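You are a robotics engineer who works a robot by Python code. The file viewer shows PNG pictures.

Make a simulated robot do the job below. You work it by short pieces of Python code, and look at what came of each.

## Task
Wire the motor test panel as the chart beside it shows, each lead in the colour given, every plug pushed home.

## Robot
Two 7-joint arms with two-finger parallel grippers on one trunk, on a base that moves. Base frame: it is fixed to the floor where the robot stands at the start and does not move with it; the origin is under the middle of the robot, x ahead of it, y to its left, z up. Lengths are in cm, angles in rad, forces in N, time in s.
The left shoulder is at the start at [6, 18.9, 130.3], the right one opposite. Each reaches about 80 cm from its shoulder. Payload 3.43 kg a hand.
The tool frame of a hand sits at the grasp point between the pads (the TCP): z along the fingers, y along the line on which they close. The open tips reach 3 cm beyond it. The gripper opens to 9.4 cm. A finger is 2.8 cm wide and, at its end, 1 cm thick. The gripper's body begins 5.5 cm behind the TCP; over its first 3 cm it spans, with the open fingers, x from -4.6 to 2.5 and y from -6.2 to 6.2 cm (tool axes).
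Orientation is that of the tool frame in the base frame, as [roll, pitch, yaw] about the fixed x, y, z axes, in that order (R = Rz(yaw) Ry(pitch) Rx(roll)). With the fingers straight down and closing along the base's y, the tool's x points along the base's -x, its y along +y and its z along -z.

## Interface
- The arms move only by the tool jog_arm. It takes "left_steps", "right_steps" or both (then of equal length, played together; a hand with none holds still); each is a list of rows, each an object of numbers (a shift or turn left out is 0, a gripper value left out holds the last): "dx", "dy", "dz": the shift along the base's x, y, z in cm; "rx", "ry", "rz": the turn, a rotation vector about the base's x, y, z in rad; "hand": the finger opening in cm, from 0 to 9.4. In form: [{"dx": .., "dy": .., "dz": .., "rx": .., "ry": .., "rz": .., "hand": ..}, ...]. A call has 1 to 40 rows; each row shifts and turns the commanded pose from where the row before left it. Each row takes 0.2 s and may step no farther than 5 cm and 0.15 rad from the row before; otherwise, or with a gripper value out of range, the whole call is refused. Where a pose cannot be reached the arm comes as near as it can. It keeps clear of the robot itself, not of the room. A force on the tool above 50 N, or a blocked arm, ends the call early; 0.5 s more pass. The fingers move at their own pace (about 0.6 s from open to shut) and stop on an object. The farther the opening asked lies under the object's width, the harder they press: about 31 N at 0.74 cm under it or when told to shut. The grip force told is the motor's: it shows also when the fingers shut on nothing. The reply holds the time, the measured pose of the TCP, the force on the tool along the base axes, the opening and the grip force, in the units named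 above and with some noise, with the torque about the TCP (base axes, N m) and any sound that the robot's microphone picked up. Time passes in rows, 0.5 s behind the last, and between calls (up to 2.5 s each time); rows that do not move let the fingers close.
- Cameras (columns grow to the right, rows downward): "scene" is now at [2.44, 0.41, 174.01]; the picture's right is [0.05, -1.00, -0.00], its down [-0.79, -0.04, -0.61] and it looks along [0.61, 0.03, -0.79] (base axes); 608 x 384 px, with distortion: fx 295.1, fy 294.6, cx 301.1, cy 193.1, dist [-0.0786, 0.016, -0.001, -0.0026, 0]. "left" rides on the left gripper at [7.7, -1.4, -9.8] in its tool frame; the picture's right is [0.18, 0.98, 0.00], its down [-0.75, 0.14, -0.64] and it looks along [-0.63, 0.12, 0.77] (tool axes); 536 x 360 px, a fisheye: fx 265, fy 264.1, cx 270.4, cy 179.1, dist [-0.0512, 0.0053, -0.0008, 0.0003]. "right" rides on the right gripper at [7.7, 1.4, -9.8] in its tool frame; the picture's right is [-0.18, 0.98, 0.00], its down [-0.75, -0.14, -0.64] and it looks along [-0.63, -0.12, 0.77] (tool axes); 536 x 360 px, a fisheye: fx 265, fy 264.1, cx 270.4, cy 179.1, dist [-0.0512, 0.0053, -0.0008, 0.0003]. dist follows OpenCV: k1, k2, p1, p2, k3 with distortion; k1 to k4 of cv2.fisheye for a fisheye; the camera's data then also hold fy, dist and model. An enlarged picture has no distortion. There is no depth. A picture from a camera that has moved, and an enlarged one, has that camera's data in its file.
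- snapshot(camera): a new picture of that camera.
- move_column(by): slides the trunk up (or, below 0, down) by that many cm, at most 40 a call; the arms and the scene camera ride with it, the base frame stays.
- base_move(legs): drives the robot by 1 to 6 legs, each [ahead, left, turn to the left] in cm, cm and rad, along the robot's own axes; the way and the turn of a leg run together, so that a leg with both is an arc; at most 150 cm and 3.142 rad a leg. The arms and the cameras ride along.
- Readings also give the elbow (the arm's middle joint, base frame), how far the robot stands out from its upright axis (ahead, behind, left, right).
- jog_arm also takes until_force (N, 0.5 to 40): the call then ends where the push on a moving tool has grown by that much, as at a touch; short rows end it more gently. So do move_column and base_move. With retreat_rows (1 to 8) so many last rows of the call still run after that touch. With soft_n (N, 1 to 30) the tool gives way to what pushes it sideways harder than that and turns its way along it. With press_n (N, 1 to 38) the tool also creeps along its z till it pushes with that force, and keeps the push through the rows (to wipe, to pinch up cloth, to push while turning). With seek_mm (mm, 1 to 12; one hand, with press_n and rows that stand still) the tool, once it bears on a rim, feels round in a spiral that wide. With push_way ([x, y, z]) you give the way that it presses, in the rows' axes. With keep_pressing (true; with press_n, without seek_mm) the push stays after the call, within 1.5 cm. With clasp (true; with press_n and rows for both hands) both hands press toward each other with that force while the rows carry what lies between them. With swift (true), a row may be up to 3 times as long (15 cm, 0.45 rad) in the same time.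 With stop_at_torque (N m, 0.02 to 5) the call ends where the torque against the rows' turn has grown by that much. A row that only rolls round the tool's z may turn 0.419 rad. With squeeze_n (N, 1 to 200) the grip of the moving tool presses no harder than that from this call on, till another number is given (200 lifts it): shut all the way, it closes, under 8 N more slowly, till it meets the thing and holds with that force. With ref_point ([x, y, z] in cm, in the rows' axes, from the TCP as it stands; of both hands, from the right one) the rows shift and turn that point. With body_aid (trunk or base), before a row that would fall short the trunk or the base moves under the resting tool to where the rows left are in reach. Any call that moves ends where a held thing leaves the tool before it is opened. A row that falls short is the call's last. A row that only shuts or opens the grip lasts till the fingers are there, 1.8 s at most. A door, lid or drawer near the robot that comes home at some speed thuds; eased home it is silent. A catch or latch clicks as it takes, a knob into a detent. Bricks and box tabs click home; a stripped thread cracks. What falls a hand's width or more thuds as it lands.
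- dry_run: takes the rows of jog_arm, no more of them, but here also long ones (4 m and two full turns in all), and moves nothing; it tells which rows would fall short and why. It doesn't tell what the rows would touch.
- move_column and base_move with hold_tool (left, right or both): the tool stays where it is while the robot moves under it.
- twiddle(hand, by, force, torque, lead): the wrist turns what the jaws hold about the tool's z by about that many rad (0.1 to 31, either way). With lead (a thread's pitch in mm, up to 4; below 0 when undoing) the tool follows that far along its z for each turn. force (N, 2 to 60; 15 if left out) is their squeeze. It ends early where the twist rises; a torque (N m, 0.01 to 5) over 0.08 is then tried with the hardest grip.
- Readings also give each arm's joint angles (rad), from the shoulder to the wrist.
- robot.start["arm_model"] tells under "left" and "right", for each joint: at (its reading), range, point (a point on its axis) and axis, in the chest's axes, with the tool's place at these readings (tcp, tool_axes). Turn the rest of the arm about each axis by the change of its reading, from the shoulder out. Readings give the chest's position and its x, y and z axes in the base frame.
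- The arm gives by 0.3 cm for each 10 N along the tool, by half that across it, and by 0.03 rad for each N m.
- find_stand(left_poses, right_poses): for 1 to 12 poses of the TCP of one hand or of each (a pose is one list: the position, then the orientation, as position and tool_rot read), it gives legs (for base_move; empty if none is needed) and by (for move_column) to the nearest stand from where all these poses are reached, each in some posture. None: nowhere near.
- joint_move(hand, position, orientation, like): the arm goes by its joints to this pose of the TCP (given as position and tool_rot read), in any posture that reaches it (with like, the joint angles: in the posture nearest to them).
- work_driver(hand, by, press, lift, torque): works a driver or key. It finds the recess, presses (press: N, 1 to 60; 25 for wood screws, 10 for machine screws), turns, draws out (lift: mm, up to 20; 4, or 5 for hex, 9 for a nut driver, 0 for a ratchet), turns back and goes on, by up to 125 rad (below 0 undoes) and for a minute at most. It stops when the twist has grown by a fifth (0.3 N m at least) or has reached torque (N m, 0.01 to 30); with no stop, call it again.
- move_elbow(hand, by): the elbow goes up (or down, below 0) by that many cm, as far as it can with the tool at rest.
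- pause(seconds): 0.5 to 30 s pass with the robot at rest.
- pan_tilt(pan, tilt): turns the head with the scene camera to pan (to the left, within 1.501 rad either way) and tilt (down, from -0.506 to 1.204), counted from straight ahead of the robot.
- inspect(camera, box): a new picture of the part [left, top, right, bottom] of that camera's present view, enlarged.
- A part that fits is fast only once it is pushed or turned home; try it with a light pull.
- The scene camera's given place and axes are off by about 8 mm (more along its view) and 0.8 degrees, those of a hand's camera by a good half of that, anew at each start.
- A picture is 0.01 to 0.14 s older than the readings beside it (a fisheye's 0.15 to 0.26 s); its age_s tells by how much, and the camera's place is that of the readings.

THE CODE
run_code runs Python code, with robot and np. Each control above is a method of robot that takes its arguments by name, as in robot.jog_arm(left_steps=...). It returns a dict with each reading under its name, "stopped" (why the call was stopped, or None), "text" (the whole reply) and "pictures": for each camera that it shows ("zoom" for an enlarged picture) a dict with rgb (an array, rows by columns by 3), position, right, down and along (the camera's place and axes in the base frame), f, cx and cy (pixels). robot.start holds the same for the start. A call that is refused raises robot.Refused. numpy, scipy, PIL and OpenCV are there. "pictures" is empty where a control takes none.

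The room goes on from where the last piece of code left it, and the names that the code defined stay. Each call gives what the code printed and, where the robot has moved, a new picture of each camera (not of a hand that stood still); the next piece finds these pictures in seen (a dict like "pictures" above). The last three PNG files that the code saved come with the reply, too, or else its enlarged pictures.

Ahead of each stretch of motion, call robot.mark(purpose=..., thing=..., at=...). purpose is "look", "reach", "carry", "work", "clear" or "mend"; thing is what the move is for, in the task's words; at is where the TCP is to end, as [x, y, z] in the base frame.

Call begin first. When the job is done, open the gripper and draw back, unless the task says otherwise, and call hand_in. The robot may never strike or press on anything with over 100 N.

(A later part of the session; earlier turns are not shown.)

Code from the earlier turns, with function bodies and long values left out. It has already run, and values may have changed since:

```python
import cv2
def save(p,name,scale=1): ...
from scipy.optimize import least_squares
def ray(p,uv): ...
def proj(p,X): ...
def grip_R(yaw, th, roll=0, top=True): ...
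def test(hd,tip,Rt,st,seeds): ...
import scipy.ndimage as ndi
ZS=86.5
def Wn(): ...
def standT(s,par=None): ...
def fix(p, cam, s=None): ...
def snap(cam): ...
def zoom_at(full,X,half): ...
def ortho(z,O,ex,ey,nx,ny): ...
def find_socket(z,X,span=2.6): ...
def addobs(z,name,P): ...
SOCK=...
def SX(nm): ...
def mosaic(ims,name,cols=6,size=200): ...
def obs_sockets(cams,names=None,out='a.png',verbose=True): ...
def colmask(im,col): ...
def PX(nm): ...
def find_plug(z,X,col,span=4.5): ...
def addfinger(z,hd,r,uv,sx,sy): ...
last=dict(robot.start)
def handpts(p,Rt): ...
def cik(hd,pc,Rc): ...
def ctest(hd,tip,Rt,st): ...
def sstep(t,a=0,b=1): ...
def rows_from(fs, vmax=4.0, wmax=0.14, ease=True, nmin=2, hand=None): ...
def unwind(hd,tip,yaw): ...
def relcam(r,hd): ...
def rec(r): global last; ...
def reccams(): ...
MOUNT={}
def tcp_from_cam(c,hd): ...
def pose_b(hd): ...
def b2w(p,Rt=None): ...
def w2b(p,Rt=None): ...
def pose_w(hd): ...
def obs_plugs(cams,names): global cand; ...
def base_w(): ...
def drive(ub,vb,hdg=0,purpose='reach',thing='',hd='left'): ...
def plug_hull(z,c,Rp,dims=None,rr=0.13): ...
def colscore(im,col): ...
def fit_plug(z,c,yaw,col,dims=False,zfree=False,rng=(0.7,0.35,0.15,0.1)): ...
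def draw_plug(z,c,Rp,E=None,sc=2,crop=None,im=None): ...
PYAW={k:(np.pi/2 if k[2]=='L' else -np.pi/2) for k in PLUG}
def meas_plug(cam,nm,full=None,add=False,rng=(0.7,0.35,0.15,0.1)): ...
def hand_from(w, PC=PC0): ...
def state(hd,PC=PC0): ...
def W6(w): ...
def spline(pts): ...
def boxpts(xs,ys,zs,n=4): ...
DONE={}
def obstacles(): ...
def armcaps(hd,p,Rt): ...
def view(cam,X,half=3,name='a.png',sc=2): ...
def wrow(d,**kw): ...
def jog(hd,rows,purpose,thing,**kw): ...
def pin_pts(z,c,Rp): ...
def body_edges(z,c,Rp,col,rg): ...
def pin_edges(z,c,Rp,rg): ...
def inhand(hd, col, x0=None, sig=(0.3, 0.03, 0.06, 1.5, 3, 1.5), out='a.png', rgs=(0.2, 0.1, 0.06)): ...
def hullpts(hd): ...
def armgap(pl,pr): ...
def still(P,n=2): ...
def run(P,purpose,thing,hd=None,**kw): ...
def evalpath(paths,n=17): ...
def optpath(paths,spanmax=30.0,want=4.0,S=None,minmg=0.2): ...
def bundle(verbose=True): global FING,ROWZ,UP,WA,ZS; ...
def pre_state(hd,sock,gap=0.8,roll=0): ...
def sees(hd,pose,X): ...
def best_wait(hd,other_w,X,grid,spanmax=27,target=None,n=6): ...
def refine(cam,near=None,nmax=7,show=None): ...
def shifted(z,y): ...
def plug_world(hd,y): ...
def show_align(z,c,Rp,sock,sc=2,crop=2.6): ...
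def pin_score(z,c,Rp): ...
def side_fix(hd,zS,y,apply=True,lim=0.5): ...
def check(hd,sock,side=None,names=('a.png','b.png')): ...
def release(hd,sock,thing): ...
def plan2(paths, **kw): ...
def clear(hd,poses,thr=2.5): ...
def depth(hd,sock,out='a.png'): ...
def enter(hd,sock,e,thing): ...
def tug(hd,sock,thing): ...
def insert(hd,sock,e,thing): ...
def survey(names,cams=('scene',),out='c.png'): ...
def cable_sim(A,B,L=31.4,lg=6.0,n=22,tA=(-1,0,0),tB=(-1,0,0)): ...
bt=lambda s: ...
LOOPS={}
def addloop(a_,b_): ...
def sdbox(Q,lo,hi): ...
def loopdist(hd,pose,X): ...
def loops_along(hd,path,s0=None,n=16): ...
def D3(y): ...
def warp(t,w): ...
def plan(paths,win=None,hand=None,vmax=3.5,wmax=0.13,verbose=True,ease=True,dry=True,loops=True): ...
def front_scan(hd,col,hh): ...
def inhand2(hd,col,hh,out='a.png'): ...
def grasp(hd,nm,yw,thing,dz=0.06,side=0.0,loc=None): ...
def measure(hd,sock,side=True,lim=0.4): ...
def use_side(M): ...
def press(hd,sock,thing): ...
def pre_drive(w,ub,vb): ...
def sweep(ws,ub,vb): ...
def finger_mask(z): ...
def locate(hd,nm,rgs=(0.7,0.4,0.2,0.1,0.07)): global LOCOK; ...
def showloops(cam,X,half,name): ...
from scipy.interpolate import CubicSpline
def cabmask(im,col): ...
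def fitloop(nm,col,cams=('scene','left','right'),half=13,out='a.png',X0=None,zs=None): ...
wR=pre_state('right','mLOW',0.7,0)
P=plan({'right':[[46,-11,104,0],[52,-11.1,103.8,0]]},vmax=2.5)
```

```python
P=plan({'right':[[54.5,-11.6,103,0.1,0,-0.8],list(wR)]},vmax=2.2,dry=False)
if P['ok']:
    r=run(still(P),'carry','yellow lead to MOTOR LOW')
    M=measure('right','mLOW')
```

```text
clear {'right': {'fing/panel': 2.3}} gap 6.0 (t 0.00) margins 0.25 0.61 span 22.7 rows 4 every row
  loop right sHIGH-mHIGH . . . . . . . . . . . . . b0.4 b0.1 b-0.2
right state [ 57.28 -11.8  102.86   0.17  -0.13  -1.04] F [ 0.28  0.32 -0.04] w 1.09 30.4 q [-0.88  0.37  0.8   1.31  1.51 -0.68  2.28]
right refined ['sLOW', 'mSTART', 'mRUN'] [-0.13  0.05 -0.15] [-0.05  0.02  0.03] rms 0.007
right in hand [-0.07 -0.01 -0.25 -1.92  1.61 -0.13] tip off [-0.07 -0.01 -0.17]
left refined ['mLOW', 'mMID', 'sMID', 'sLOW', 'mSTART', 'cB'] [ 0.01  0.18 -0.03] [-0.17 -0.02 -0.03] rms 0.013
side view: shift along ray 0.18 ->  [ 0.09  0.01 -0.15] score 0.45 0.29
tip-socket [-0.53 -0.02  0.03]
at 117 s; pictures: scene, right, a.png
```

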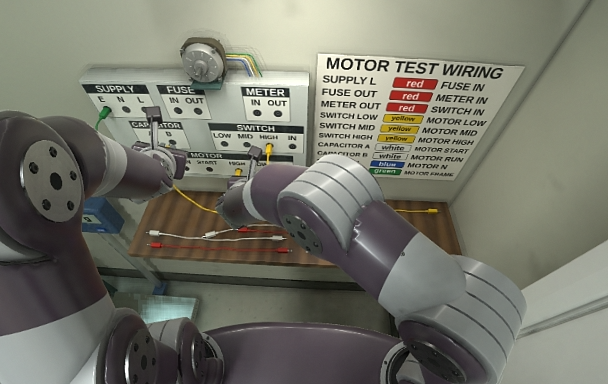

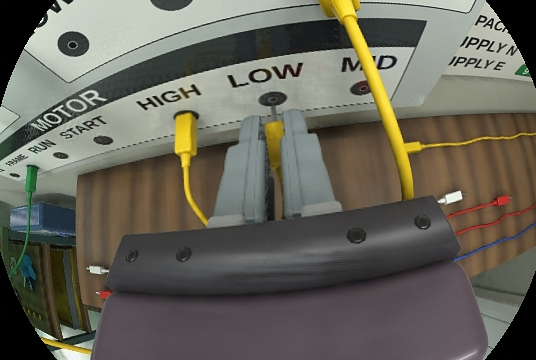

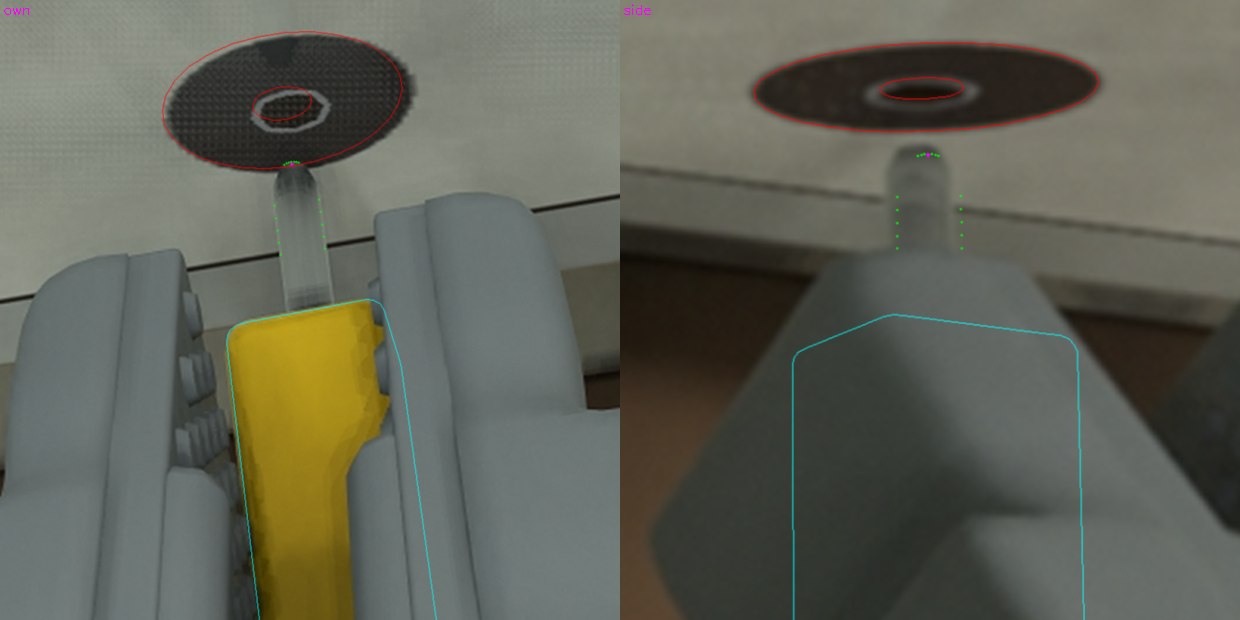

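```python
find_socket0=find_socket
def find_socket(z,X,span=1.9):
    s=0.02; n=int(2*span/s); O=np.array(X)+[0,span,span]
    im=ortho(z,O,[0,-s,0],[0,0,-s],n,n); g=cv2.GaussianBlur(im.astype(np.float32).min(2),(0,0),1.2); gm=cv2.GaussianBlur(im.astype(np.float32).max(2),(0,0),1.2)
    an=np.linspace(0,2*np.pi,72,endpoint=False); U=np.c_[np.cos(an),np.sin(an)]; c=np.array([n/2,n/2.]); hi=np.percentile(g,85)
    if hi<35: return None,im
    for rg in(0.45,0.2,0.12):
        rr=np.arange(0.9-rg-.08,0.9+rg+.08,0.01)/s; G=c+U[:,None]*rr[None,:,None]
        V=ndi.map_coordinates(g,[G[...,1],G[...,0]],order=1,mode='nearest'); Vm=ndi.map_coordinates(gm,[G[...,1],G[...,0]],order=1,mode='nearest')
        dV=ndi.gaussian_filter1d(V,2.5,axis=1,order=1); dV[:,:8]=0; dV[:,-8:]=0; k=dV.argmax(1); i=np.arange(72)
        a_,b_=Vm[i,k-8],V[i,np.minimum(k+8,len(rr)-1)]; ok=(b_>0.6*hi)&(a_<0.68*b_)
        if ok.sum()<28: return None,im
        E=(c+U*rr[k][:,None])[ok]
        f=least_squares(lambda y:np.r_[(np.linalg.norm(E-y[:2],axis=1)-y[2])*s,(y[2]*s-0.9)*1.5],np.r_[c,0.9/s],loss='cauchy',f_scale=max(0.015,rg/8)); c=f.x[:2]
    inl=np.abs(f.fun[:-1])<0.035
    if inl.sum()<32: return None,im
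    for e in E[inl]: cv2.circle(im,tuple(map(int,e)),1,(255,0,0),-1)
    return O+[0,-s*c[0],-s*c[1]],im
def refine(cam,near=None,nmax=7,show=None):
    full=snap(cam); rays=[];ims=[]
    names=sorted(SOCK,key=lambda s:np.linalg.norm(SX(s)-(full['position'] if near is None else near))+(4 if s in DONE else 0))
    for nm in names:
        if len(rays)>=nmax: break
        z=zoom_at(full,SX(nm),3)
        if z is None: continue
        Pp,im=find_socket(z,SX(nm))
        if Pp is None or np.linalg.norm(Pp-SX(nm))>0.7: continue
        d=Pp-z['position']; rays.append((nm,d/np.linalg.norm(d))); ims.append((nm,im))
    if not rays: print(cam,'no sockets'); return full,np.zeros(6)
    D=np.array([d for _,d in rays]); X=np.array([SX(nm) for nm,_ in rays]); wt=np.array([2.0 if near is not None and np.linalg.norm(SX(nm)-near)<.1 else 1.0 for nm,_ in rays])[:,None]
    def res(y):
        d=D+np.cross(y[3:],D); d/=np.linalg.norm(d,axis=1)[:,None]; v=X-full['position']-y[:3]; e=v-d*(v*d).sum(1)[:,None]
        return np.r_[(e*wt).ravel()/0.02,y/[.12,.12,.12,.0015,.0015,.0015]]
    s=least_squares(res,np.zeros(6),loss='soft_l1',f_scale=2); y=s.x
    print(cam,'refined',[nm for nm,_ in rays],y[:3],'rms %.3f'%(np.sqrt((s.fun[:-6]**2).mean())*0.02))
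    if show: mosaic(ims,show)
    return full,y
_=refine('right',SX('mLOW'),show='b.png')
M=measure('right','mLOW')
```

```text
right refined ['mLOW', 'mMID', 'mHIGH', 'sLOW', 'mSTART', 'mRUN'] [-0.06  0.1  -0.19] rms 0.005
right refined ['mLOW', 'mMID', 'mHIGH', 'sLOW', 'mSTART'] [-0.07  0.1  -0.19] rms 0.005
right in hand [-0.07 -0.01 -0.24 -2.42  1.61 -0.09] tip off [-0.07 -0.01 -0.17]
left refined ['mLOW', 'mMID', 'sMID', 'mHIGH', 'sLOW', 'mSTART'] [ 0.02  0.17 -0.03] rms 0.011
side view: shift along ray 0.02 ->  [ 0.01  0.   -0.02] score 0.51 0.35
tip-socket [-0.47  0.04  0.  ]
at 117 s; pictures: b.png, a.png
```

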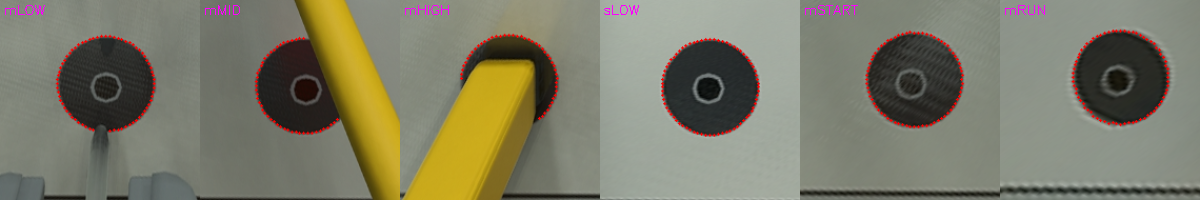

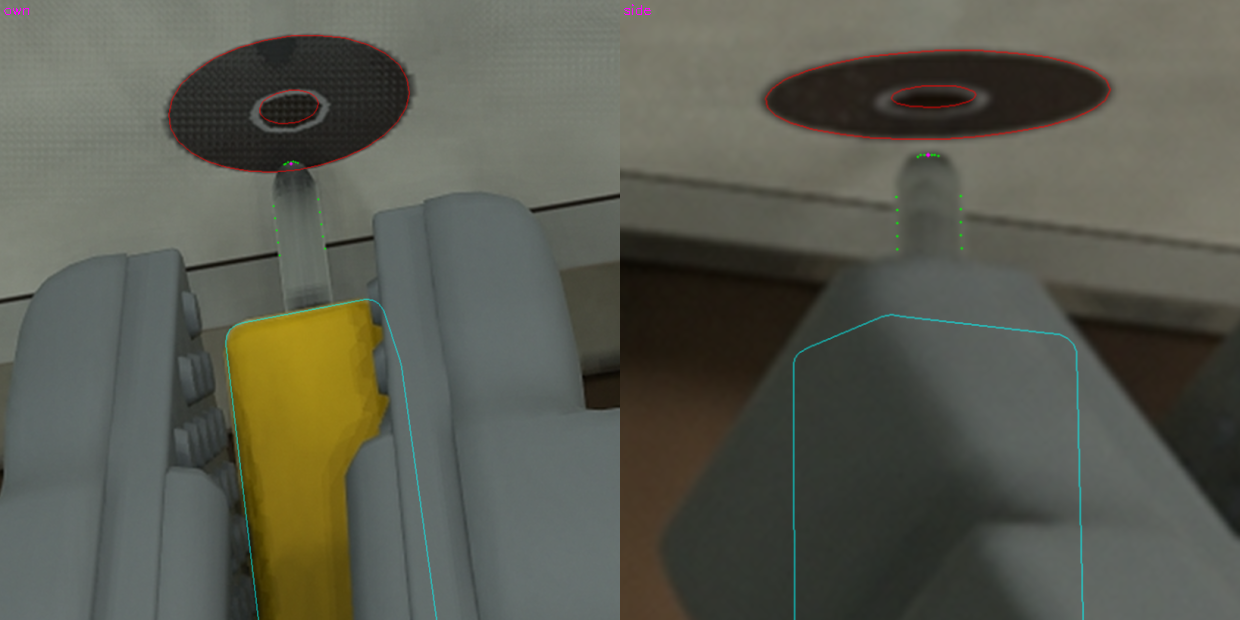

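```python
ok=insert('right','mLOW',M['e']-[0,0,0.04],'yellow plug into MOTOR LOW')
wL=pre_state('left','sLOW',0.7,18); print(wL)
o=best_wait('right',wL,SX('sLOW'),[(42,45,48),(-28,-24,-21),(106,111,116),(-15,-5,5),(-10,0)],spanmax=None,target=W6([44,-24,106,0,0]),n=5)
```

```text
right state [ 58.29 -11.75 102.62   0.15  -0.13  -1.49] F [-2.91  1.07 -1.8 ] w 1.09 31.0 q [-0.86  0.4   0.78  1.28  1.52 -0.66  2.24]
right refined ['mLOW', 'mMID', 'sMID', 'mHIGH', 'sLOW'] [-0.07  0.02  0.13] rms 0.005
tip-socket [ 0.55 -0.01  0.07]
right state [ 59.12 -11.81 102.73   0.3    0.    -1.92] F [-5.73  2.11 -1.6 ] w 1.09 31.3 q [-0.84  0.42  0.76  1.27  1.52 -0.64  2.22]
STOPPED stopped in row 9 (right hand): the force on the tool changed by as much as was asked; the commanded pose now lies on the row's line, as far along as the tool got
['heard: snap', "stopped in row 9 (right hand): the force on the tool changed by as much as was asked; the commanded pose now lies on the row's line, as far along as the tool got"]
right state [ 59.09 -11.9  102.71   0.11  -0.09  -1.3 ] F [ 2.87  0.89 -4.29] w 1.09 31.0 q [-0.85  0.41  0.77  1.27  1.51 -0.66  2.24]
right refined ['mMID', 'sMID', 'mHIGH', 'sLOW', 'mSTART'] [-0.04  0.15  0.03] rms 0.006
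tip-socket [ 1.37 -0.01  0.06]
HOME
[ 56.54  -3.66 112.1    1.03  18.    -0.95]
10.0 (48, -21, 106, -5, 0) 5.0 0.4 True [50. 56.]
9.9 (42, -24, 111, -5, -10) 6.1 0.36 True [60. 36.]
9.8 (42, -24, 111, -15, 0) 5.4 0.39 True [53. 88.]
9.8 (45, -24, 111, -5, 0) 6.1 0.33 True [69. 72.]
9.8 (48, -24, 111, -5, 0) 5.6 0.38 True [63. 93.]
at 122 s; pictures: scene, right, a.png
```

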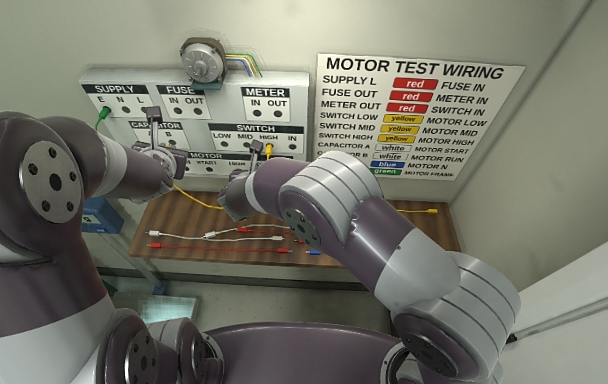

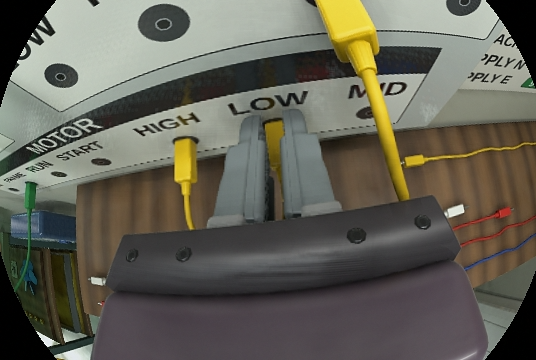

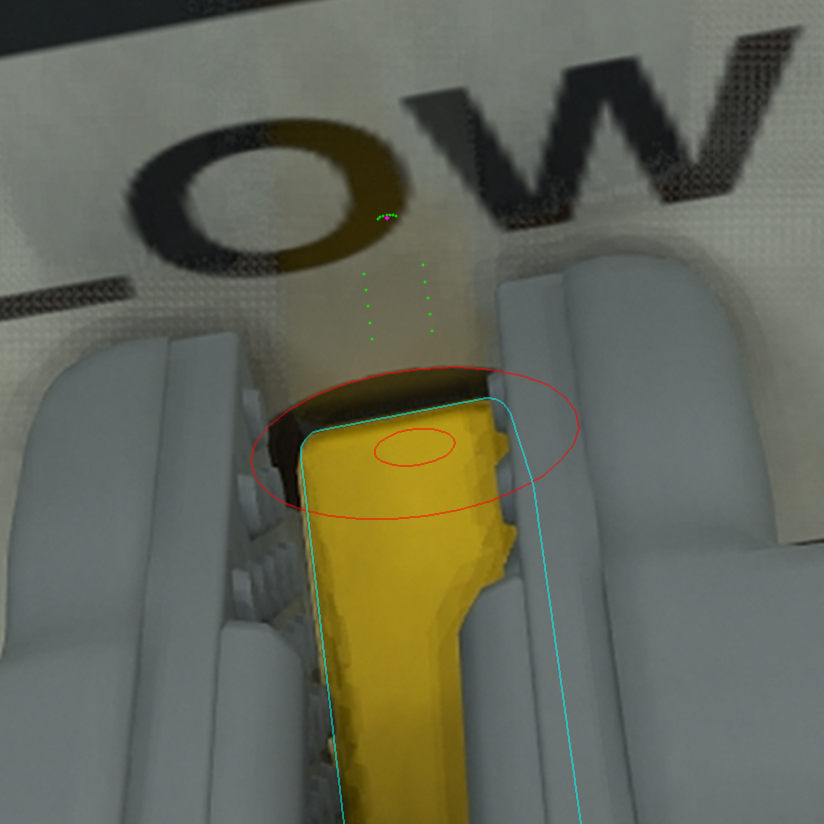

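```python
JUST={'right':'mLOW'}; s=state('right')
paths={'right':[list(s+[-2.6,0.2,1.8,0,0,0]),[50,-11.2,105.2,0],[43.5,-12,105.5,0],[43,-20,108,-4,-3],[45,-25,110,-6,-5]],'left':[[52,3,113.5,4,20],[52.5,-3.6,112.2,1,18],list(wL)]}
win={'right':(0,.8),'left':(.4,1)}
P=plan(paths,win=win,vmax=3.0)
if P['ok']:
    release('right','mLOW','yellow lead')
    P=plan(paths,win=win,vmax=3.0,verbose=False)
    r=run(still(P),'carry','yellow lead to SWITCH LOW',hd='left')
    M=measure('left','sLOW')
```

```text
clear {'right': {'fing/panel': 0.2}, 'left': {}} gap 5.3 (t 0.17) margins 0.18 0.35 span 25.5 rows 13 every row is in reach
  loop right sHIGH-mHIGH b-1.5 . . . . . . . . . . . . . . .
right state [ 59.09 -11.88 102.72   0.04  -0.16  -1.27] F [-0.25 -0.18 -0.27] w 2.22 0.1 q [-0.85  0.42  0.77  1.26  1.52 -0.66  2.23]
left state [ 56.57  -3.64 112.19   0.9   18.16  -0.6 ] F [ 0.21 -0.01 -0.16] w 1.1 31.3 q [-0.09 -0.06  0.52  2.17  0.56 -0.51  2.44]
right state [ 44.57 -24.96 110.05  -5.92  -4.9    0.01] F [0.11 0.06 0.19] w 2.22 0.1 q [-1.02 -0.26  0.9   1.93  1.64 -0.87  2.33]
left refined ['sLOW', 'sMID', 'fIN', 'cB', 'sHIGH'] [-0.04  0.12 -0.12] rms 0.010
left in hand [ 0.38 -0.02 -0.01  0.55  1.94  0.11] tip off [ 0.38 -0.01  0.09]
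right refined ['sLOW', 'sMID', 'mSTART', 'mHIGH', 'sHIGH', 'mMID'] [ 0.   -0.01  0.09] rms 0.006
side view: shift along ray 0.20 ->  [ 0.11  0.04 -0.17] score 0.7 0.51
tip-socket [-0.7   0.16  0.02]
at 127 s; pictures: scene, right, left, a.png
```

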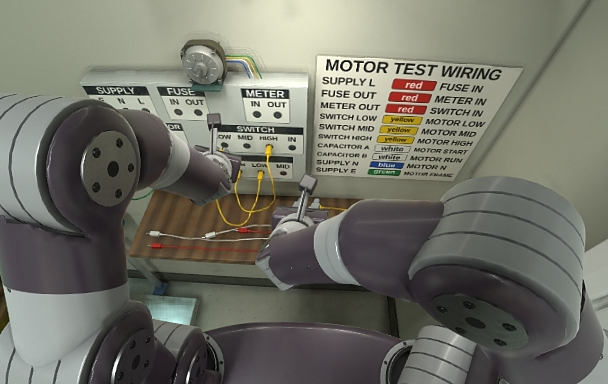

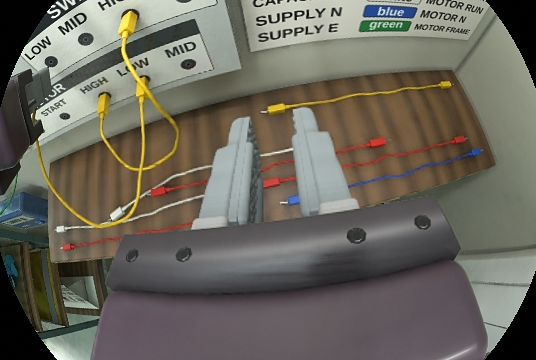

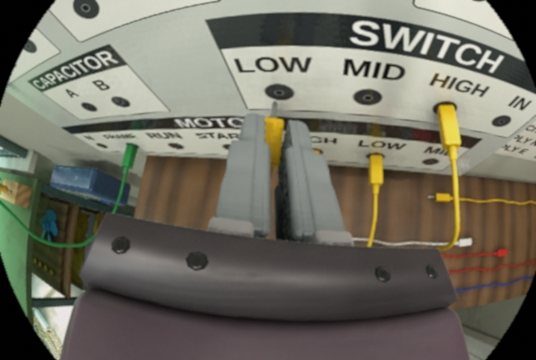

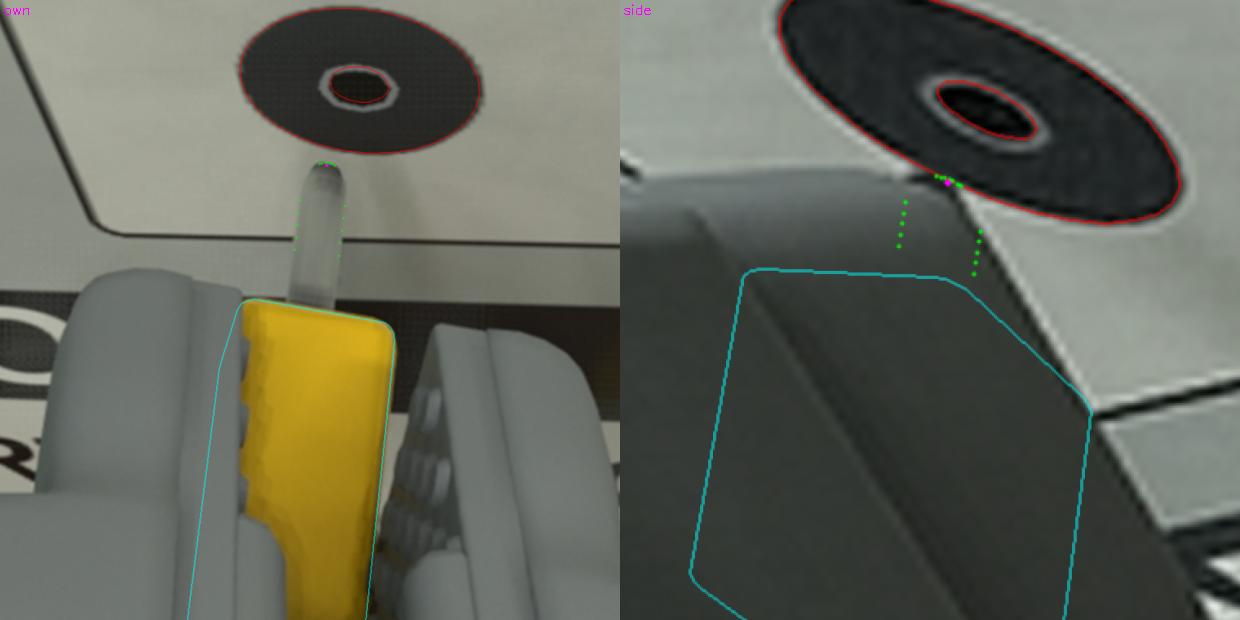

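```python
ok=insert('left','sLOW',M['e']-[0,0,0.02],'yellow plug into SWITCH LOW')
addloop('sLOW','mLOW')
X=fitloop('sLOW-mLOW','y',out='b.png',half=15); X=fitloop('sHIGH-mHIGH','y',out='c.png',half=15)
```

```text
left state [ 57.92  -3.84 112.13   0.93  18.    -1.07] F [-2.11 -3.51  0.6 ] w 1.1 31.3 q [-0.09 -0.01  0.5   2.12  0.58 -0.49  2.42]
left refined ['sLOW', 'sMID', 'mSTART', 'fIN', 'cB'] [-0.19  0.18 -0.15] rms 0.015
tip-socket [ 0.54  0.02 -0.08]
left state [ 58.52  -3.65 112.08   1.09  17.95  -1.41] F [-7.11 -1.12  2.3 ] w 1.1 30.6 q [-0.09  0.02  0.49  2.09  0.61 -0.47  2.39]
STOPPED stopped in row 11 (left hand): the force on the tool changed by as much as was asked; the commanded pose now lies on the row's line, as far along as the tool got
['heard: snap', "stopped in row 11 (left hand): the force on the tool changed by as much as was asked; the commanded pose now lies on the row's line, as far along as the tool got"]
left state [ 58.47  -3.9  112.02   0.92  17.97  -0.72] F [ 0.99 -1.12  1.85] w 1.1 31.1 q [-0.09  0.    0.5   2.1   0.58 -0.49  2.42]
left refined ['sMID', 'fOUT', 'fIN', 'cB', 'tIN'] [ 0.18  0.23 -0.03] rms 0.007
tip-socket [ 1.44  0.02 -0.07]
HOME
sLOW-mLOW [[56.7, -3.7, 112.1], [53.8, -3.6, 111.0], [51.0, -3.3, 109.4], [48.4, -3.6, 107.4], [46.3, -4.2, 105.2], [45.0, -5.8, 102.7], [45.9, -8.1, 100.9], [48.4, -9.8, 100.2], [51.3, -11.0, 100.5], [54.1, -11.8, 101.7]]
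sHIGH-mHIGH [[56.7, -14.7, 112.1], [53.7, -15.3, 111.8], [51.9, -16.3, 109.6], [51.9, -16.2, 106.4], [51.6, -16.5, 103.2], [51.0, -15.0, 100.6], [50.4, -12.2, 99.1], [50.3, -9.3, 98.4], [51.8, -6.9, 99.7], [54.2, -5.9, 101.6]]
at 133 s; pictures: scene, left, a.png, b.png, c.png
```

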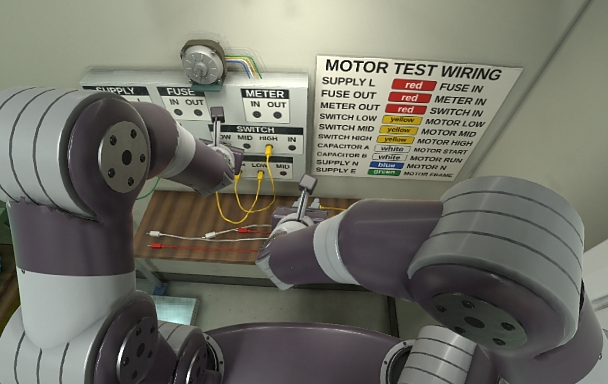

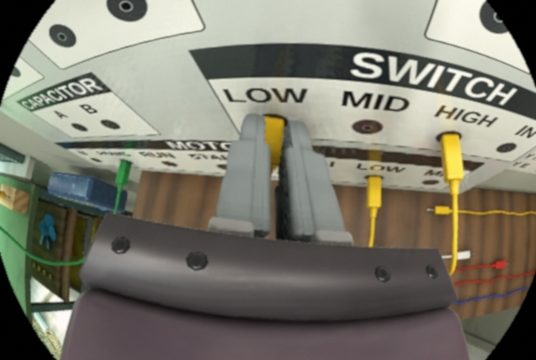

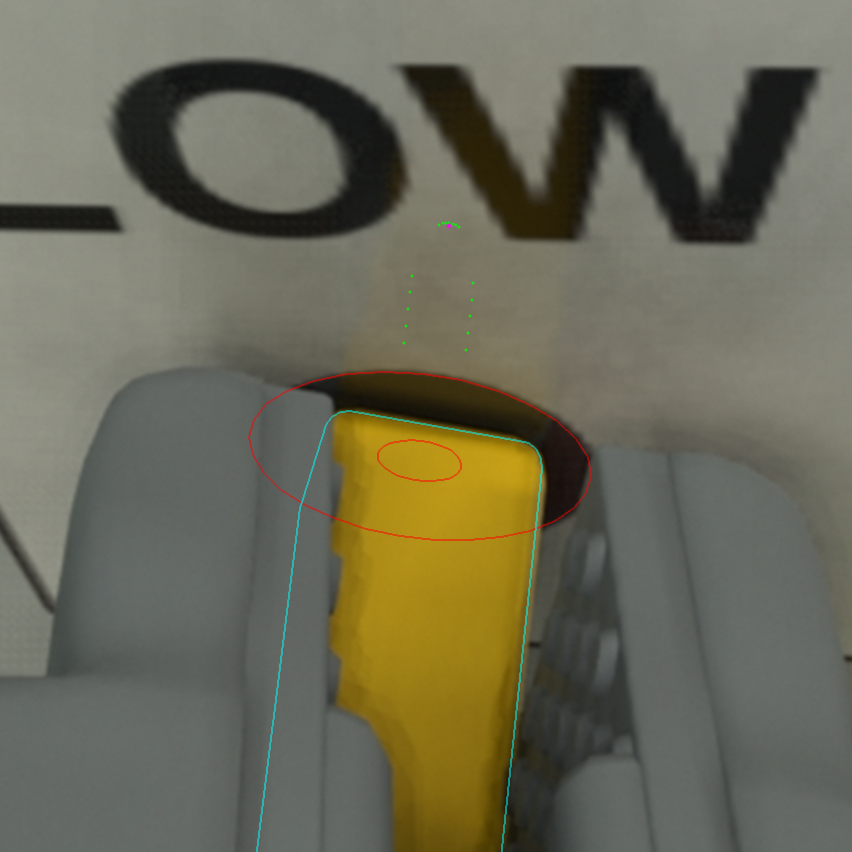

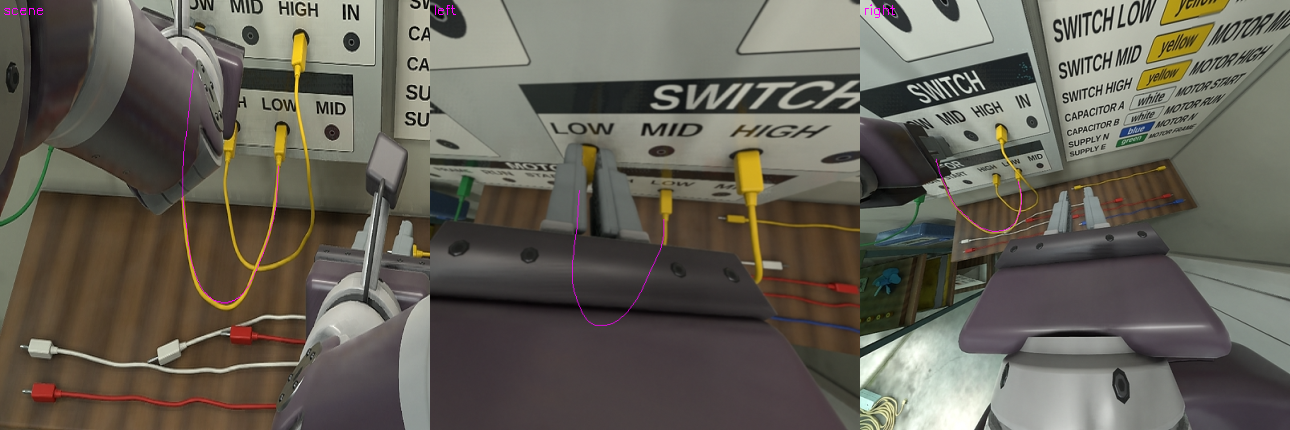

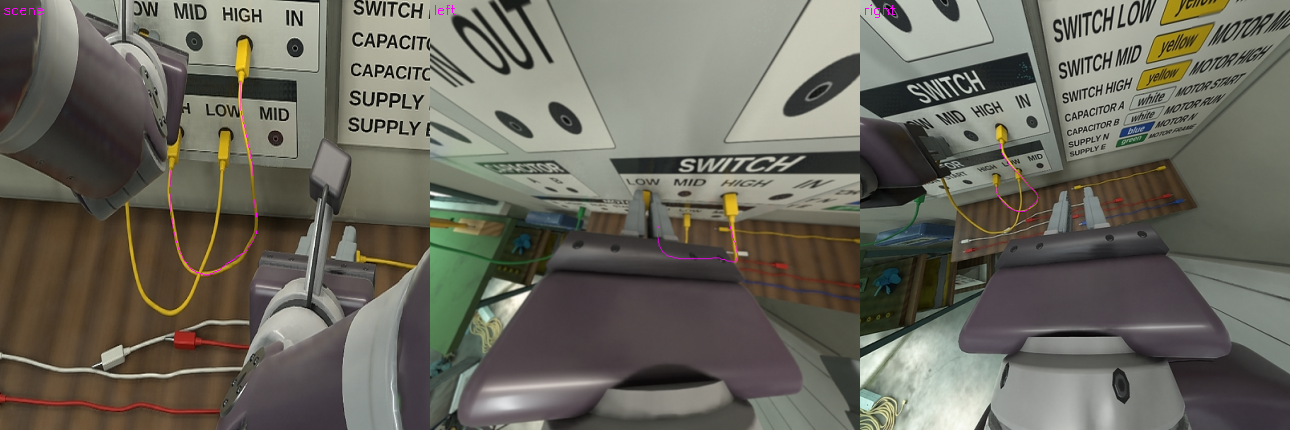

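```python
fR=snap('right'); p,Rt=pose_w('right')
def intool(f,uv,x=None,z=None):
    o,d=ray(f,uv); o=Rt.T@(o-p); d=Rt.T@d; return o+d*((x-o[0])/d[0] if x is not None else (z-o[2])/d[2])
for uv in [(122,235),(434,196),(106,286),(460,248),(100,300),(470,268),(487,330)]: print(uv,intool(fR,uv,x=2.5))
z=zoom_at(fR,[65,-40,86],9); save(z,'a.png',1.5)
g=z['rgb'].astype(float)
for v in(-30,-38,-46):
    us=np.arange(62,67,0.02); uv=proj(z,np.c_[us,0*us+v,0*us+ZS]); s=ndi.map_coordinates(g[...,0]/(g[...,1]+1),[uv[:,1],uv[:,0]],order=1,mode='nearest'); print(v,us[np.argmin(ndi.gaussian_filter1d(s,3,order=1))])
zS=view('scene',state('right')[:3]+[-8,0,6],9,'b.png')
```

```text
(122, 235) [ 2.5  -4.62 -5.58]
(434, 196) [ 2.5   4.62 -5.64]
(106, 286) [ 2.5  -4.49 -7.48]
(460, 248) [ 2.5   4.59 -7.41]
(100, 300) [ 2.5  -4.55 -7.95]
(470, 268) [ 2.5   4.62 -8.01]
(487, 330) [ 2.5   4.49 -9.59]
-30 65.04000000000048
-38 64.98000000000047
-46 64.96000000000046
at 133 s; pictures: a.png, b.png
```

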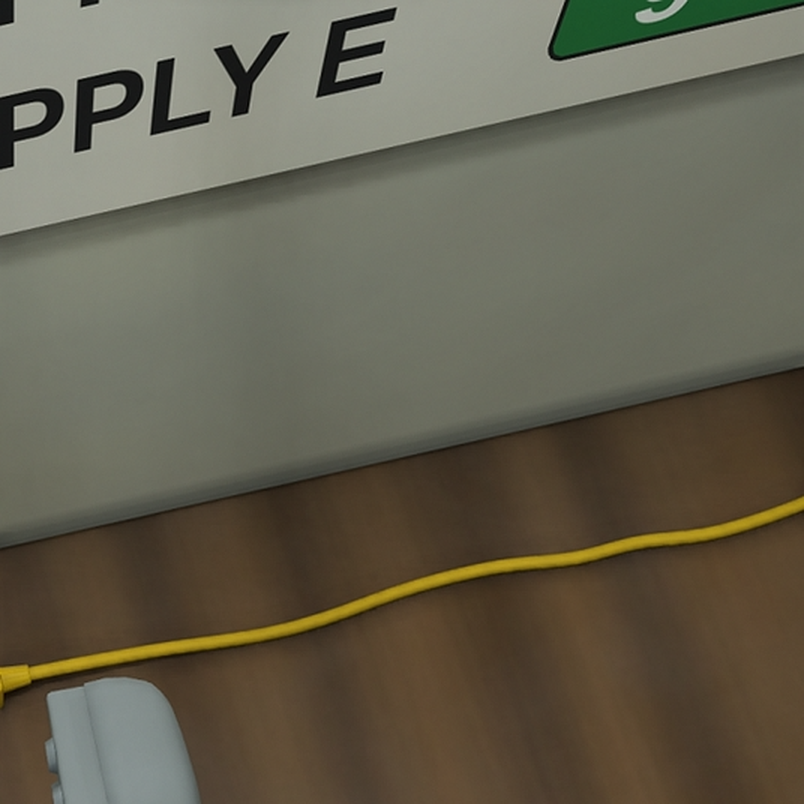

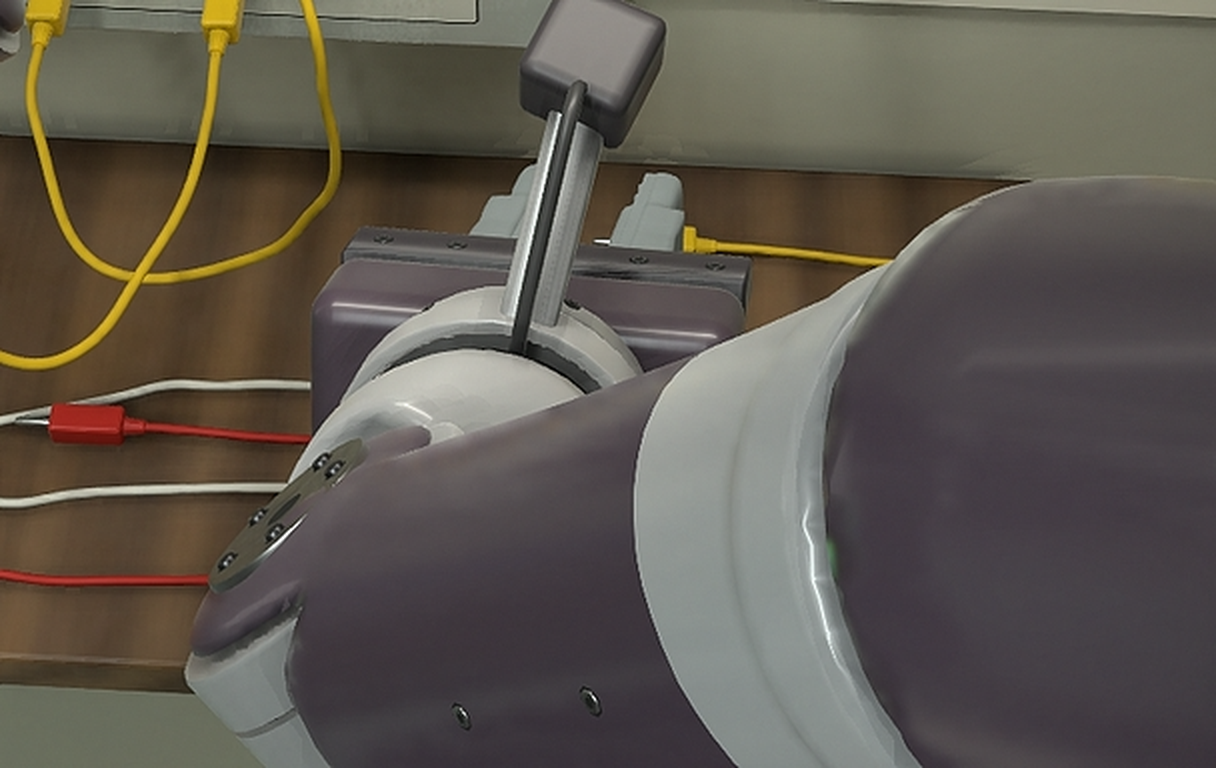

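```python
def hullpts(hd):
    an=np.linspace(0,6.28,14)
    return dict(body=np.r_[boxpts((-4.6,2.5),(-4.7,4.7),(-12,-5.5),5)],
      wrist=np.r_[[[3.8*np.cos(a_),3.8*np.sin(a_),z] for a_ in an for z in(-13,-15.5)],[[4.8*np.cos(a_)*np.cos(b_),4.8*np.sin(a_)*np.cos(b_),-20.5+4.8*np.sin(b_)] for a_ in an for b_ in(-.8,0,.8)]],
      cam=MOUNT[hd][0]+boxpts((-1.5,1.5),(-1.5,1.5),(-3,0.3),3)@MOUNT[hd][1].T,
      fing=np.r_[boxpts((-1.4,1.4),(-2,2),(1,3),2),boxpts((-1.4,1.4),(-3,3),(-5.5,0.8),3)])
HULL={hd:hullpts(hd) for hd in('left','right')}
base_real=base_w
class at_stand:
    def __init__(s,u,v,t=0): s.x=(u,v,t)
    def __enter__(s):
        global base_w; base_w=lambda:s.x
    def __exit__(s,*a):
        global base_w; base_w=base_real
def ev(wl,wr):
    pl,pr=hand_from(W6(wl)),hand_from(W6(wr)); print(np.round(armgap(pl,pr),2),clear('left',[pl]),clear('right',[pr]))
cL=[60.75,-27.6,86.6,73]; cRr=[60.9,-63.4,86.6,-73]
for ST in[(9,-30),(10,-31),(11,-29)]:
    with at_stand(*ST):
        print(ST)
        for wr in([52,-62,104,-15,-20],[55,-62,104,-22,-15]): ev(cL,wr); ev([47,-27,99,35],wr)
        ev([55,-32.3,90.5,22],cRr); ev([53,-32.5,90.5,18],cRr)
        ev([52,1,115,8,22],[57,-17.8,102.5,0,12]); ev([57,-9.2,112,0,20],[47,-31,110,-6,-5])
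```

```text
(9, -30)
[8.01 0.59 0.32] {'body/wall': 1.1, 'fing/wall': 1.4} {}
[6.28 0.35 0.32] {} {}
[6.63 0.59 0.32] {'body/wall': 1.1, 'fing/wall': 1.4} {}
[6.88 0.35 0.32] {} {}
[3.31 0.38 0.48] {} {'body/wall': 1.0, 'fing/wall': 1.3}
[4.7  0.31 0.48] {} {'body/wall': 1.0, 'fing/wall': 1.3}
[8.66 0.11 0.38] {} {'fing/panel': 2.4}
[6.57 0.26 0.32] {'fing/panel': 2.4, 'fing/sHIGH': 1.5} {}
(10, -31)
[7.94 0.58 0.29] {'body/wall': 1.1, 'fing/wall': 1.4} {}
[6.28 0.33 0.29] {} {}
[6.58 0.58 0.31] {'body/wall': 1.1, 'fing/wall': 1.4} {}
[6.88 0.33 0.31] {} {}
[3.31 0.33 0.45] {} {'body/wall': 1.0, 'fing/wall': 1.3}
[4.7  0.27 0.45] {} {'body/wall': 1.0, 'fing/wall': 1.3}
[8.66 0.08 0.39] {} {'fing/panel': 2.4}
[6.57 0.23 0.34] {'fing/panel': 2.4, 'fing/sHIGH': 1.5} {}
(11, -29)
[8.15 0.56 0.27] {'body/wall': 1.1, 'fing/wall': 1.4} {}
[6.28 0.35 0.27] {} {}
[6.67 0.56 0.28] {'body/wall': 1.1, 'fing/wall': 1.4} {}
[6.88 0.35 0.28] {} {}
[3.31 0.36 0.41] {} {'body/wall': 1.0, 'fing/wall': 1.3}
[4.7  0.31 0.41] {} {'body/wall': 1.0, 'fing/wall': 1.3}
[8.66 0.03 0.32] {} {'fing/panel': 2.4}
[6.57 0.2  0.26] {'fing/panel': 2.4, 'fing/sHIGH': 1.5} {}
at 133 s; pictures: none, as the robot has not moved
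```

```python
JUST={'left':'sLOW'}; s=state('left'); ST=(9,-30)
wl=pre_drive([48,-28,98,38,0],*ST); wr=pre_drive([55,-62,104,-22,-15],*ST)
paths={'left':[list(s+[-2.6,-0.4,1.8,0,0,0]),[50,-6,117.5,4,14],[46,-18,115,14,6],[45,-23,106,28,0],wl],'right':[[47,-40,107,-12,-10],wr]}
win={'right':(0,.8)}
P=plan(paths,win=win,vmax=4.0); sweep({'left':wl,'right':wr},*ST)
if P['ok']:
    release('left','sLOW','yellow lead')
    P=plan(paths,win=win,vmax=4.0,verbose=False)
    r=run(P,'clear','yellow lead',hd='left')
    if not r['stopped']:
        r=drive(*ST,thing='third yellow lead'); JUST={}
        c=PX('y3L'); dr=D3(PYAW['y3L'])
        paths={'left':[[52,-30,92,62],[58,-30,89,72],[*(c-1.2*dr+[-0.5,0,1.8]),72]]}
        P=plan(paths,vmax=3.2)
        if P['ok']:
            r=run(still(P),'reach','third yellow lead'); loc=locate('left','y3L')
```

```text
clear {'left': {'fing/panel': 0.8}, 'right': {}} gap 5.0 (t 1.00) margins 0.12 0.23 span 38.3 rows 14 every row is in reach
  loop left sLOW-mLOW f0.3 . . . . . . . . . . . . . . .
 sweep left {} {'pE-mFRAME': np.float64(37.7), 'sHIGH-mHIGH': np.float64(8.3), 'sLOW-mLOW': np.float64(11.5)}
 sweep right {} {'pE-mFRAME': np.float64(61.9), 'sHIGH-mHIGH': np.float64(30.3), 'sLOW-mLOW': np.float64(36.9)}
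left state [ 58.53  -3.72 111.87   1.01  17.98  -0.91] F [ 0.76 -0.41  0.56] w 2.21 0.1 q [-0.09  0.    0.51  2.1   0.57 -0.49  2.42]
left state [ 45.46 -23.12  98.18  38.09   0.09  -0.11] F [-0.22 -0.98 -0.4 ] w 2.21 0.1 q [-1.01  0.46  0.62  1.77  1.86 -1.02  2.79]
right state [ 52.46 -57.37 104.11 -21.93 -14.78   0.1 ] F [-0.25  0.82  0.  ] w 2.22 0.0 q [ 0.13 -0.02  0.83  2.08  0.54 -0.76  2.67]
drive None [  8.74 -29.79  -0.  ]
clear {'left': {'body/wall': 1.7, 'fing/wall': 1.9}} gap 0.5 (t 0.33) margins 0.43 0.32 span 35.0 rows 8 every row is in reach
at 140 s; pictures: scene, right, left
```

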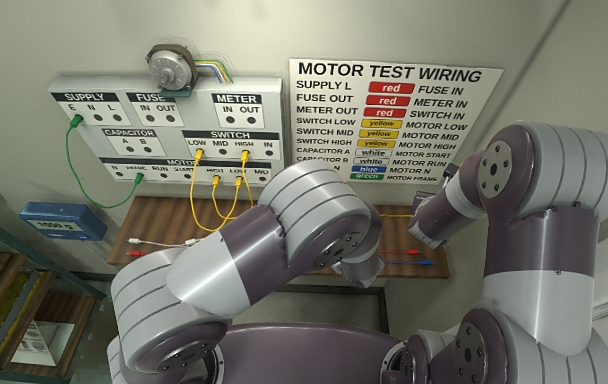

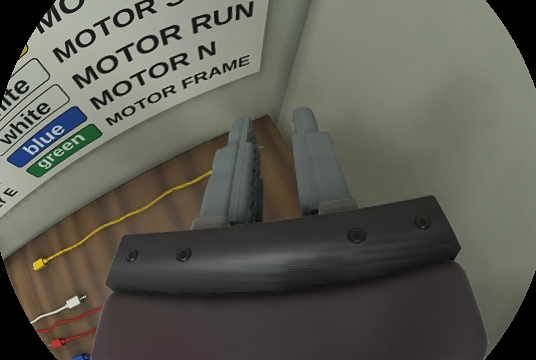

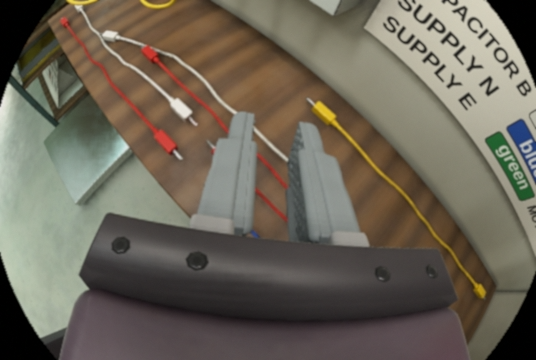

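```python
paths={'left':[[51,-25,92.5,50],[58,-26.5,89.7,69],[*(c-0.9*dr+[-0.5,0,1.9]),72]]}
P=plan(paths,vmax=3.2)
if P['ok']:
    r=run(still(P),'reach','third yellow lead'); loc=locate('left','y3L')
```

```text
clear {'left': {'body/wall': 1.7, 'fing/wall': 1.9}} gap 4.9 (t 0.53) margins 0.41 0.32 span 36.1 rows 8 every row is in reach
left state [ 59.99 -28.57  88.58  72.14   0.21   0.05] F [ 0.14 -0.43  0.  ] w 2.21 0.1 q [-0.73  1.34  0.19  0.81  2.29 -1.41  2.42]
y3L [ 60.43 -27.54  86.52] moved [-0.32  0.06] 90.6 0.007 93
at 142 s; pictures: scene, left, b.png
```

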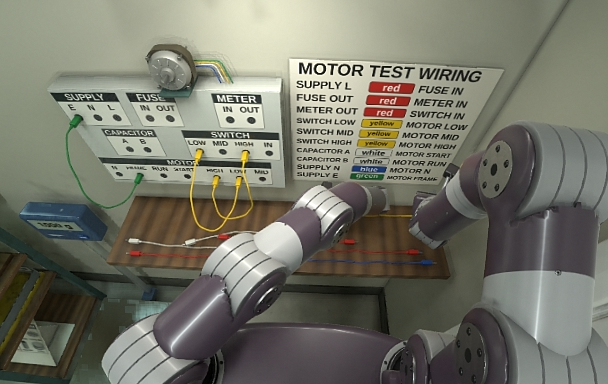

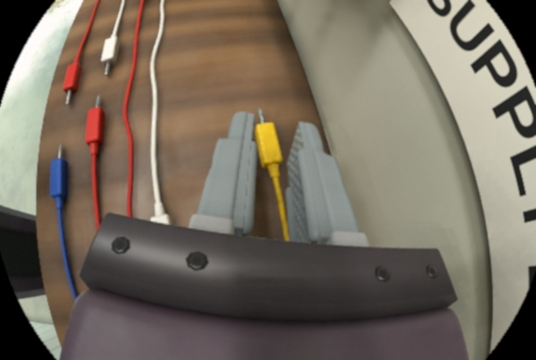

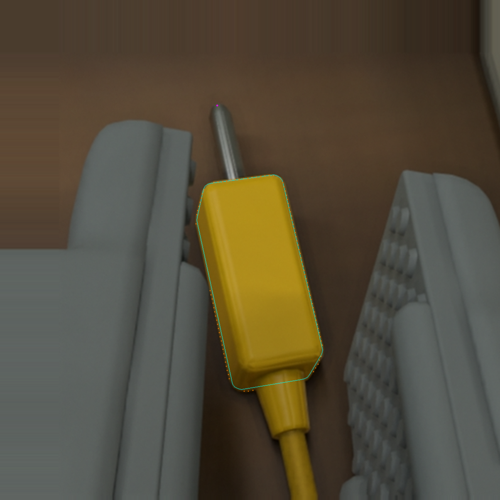

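```python
im=grasp('left','y3L',73,'third yellow lead',side=0.08,loc=loc)
m=meas_plug('left','y3R'); print(m and m[:3]); cR=PX('y3R'); drR=D3(PYAW['y3R'])
paths={'left':[[60,-28.3,89.3,70],[57,-31,90.5,44],[54.5,-32.3,90.5,20]],
       'right':[[56,-63.5,97,-42,-6],[59,-64,92,-66],[*(cR-0.3*drR+[-0.5,0,2.3]),-72]]}
P=plan(paths,win={'left':(0,.65),'right':(.2,1)},vmax=3.0,wmax=0.12)
if im is not None and 1.05<last['left_width']<1.17 and P['ok']:
    r=run(still(P),'reach','third yellow lead',hd='right')
    loc=locate('right','y3R')
```

```text
clear {'left': {'body/wall': 1.3, 'fing/wall': 1.6}} gap 5.1 (t 0.00) margins 0.58 0.32 span 36.9 rows 4 every row
left state [ 60.75 -27.48  86.52  72.79  -0.18  -0.08] F [ 0.2   0.18 -0.03] w 2.21 0.1 q [-0.71  1.4   0.19  0.77  2.27 -1.39  2.43]
left state [ 60.75 -27.49  86.52  72.79  -0.11  -0.06] F [ 0.08  0.26 -0.06] w 1.06 31.2 q [-0.71  1.4   0.19  0.77  2.27 -1.39  2.43]
left in hand [ 0.18 -0.02 -0.   -0.21  1.05 -0.89] tip off [ 0.18 -0.07  0.05]
None
clear {'left': {'body/wall': 1.1, 'fing/wall': 1.4}, 'right': {'body/wall': 1.6, 'fing/wall': 1.8}} gap 1.6 (t 0.37) margins 0.36 0.31 span 37.1 rows 13 every row is in reach
left state [ 54.6  -32.3   90.41  19.89  -0.03  -0.02] F [-0.03 -0.19  0.03] w 1.06 31.0 q [-0.91  0.67  0.74  1.52  1.41 -0.91  2.88]
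right state [ 60.27 -63.24  88.66 -72.03   0.16   0.12] F [-0.21  0.12 -0.59] w 2.22 0.0 q [-0.09  0.82  0.67  1.33  1.58 -0.93  2.74]
y3R [ 60.32 -62.89  86.52] moved [-0.57  0.67] -91.1 0.052 34
at 147 s; pictures: scene, right, left, a.png, b.png
```

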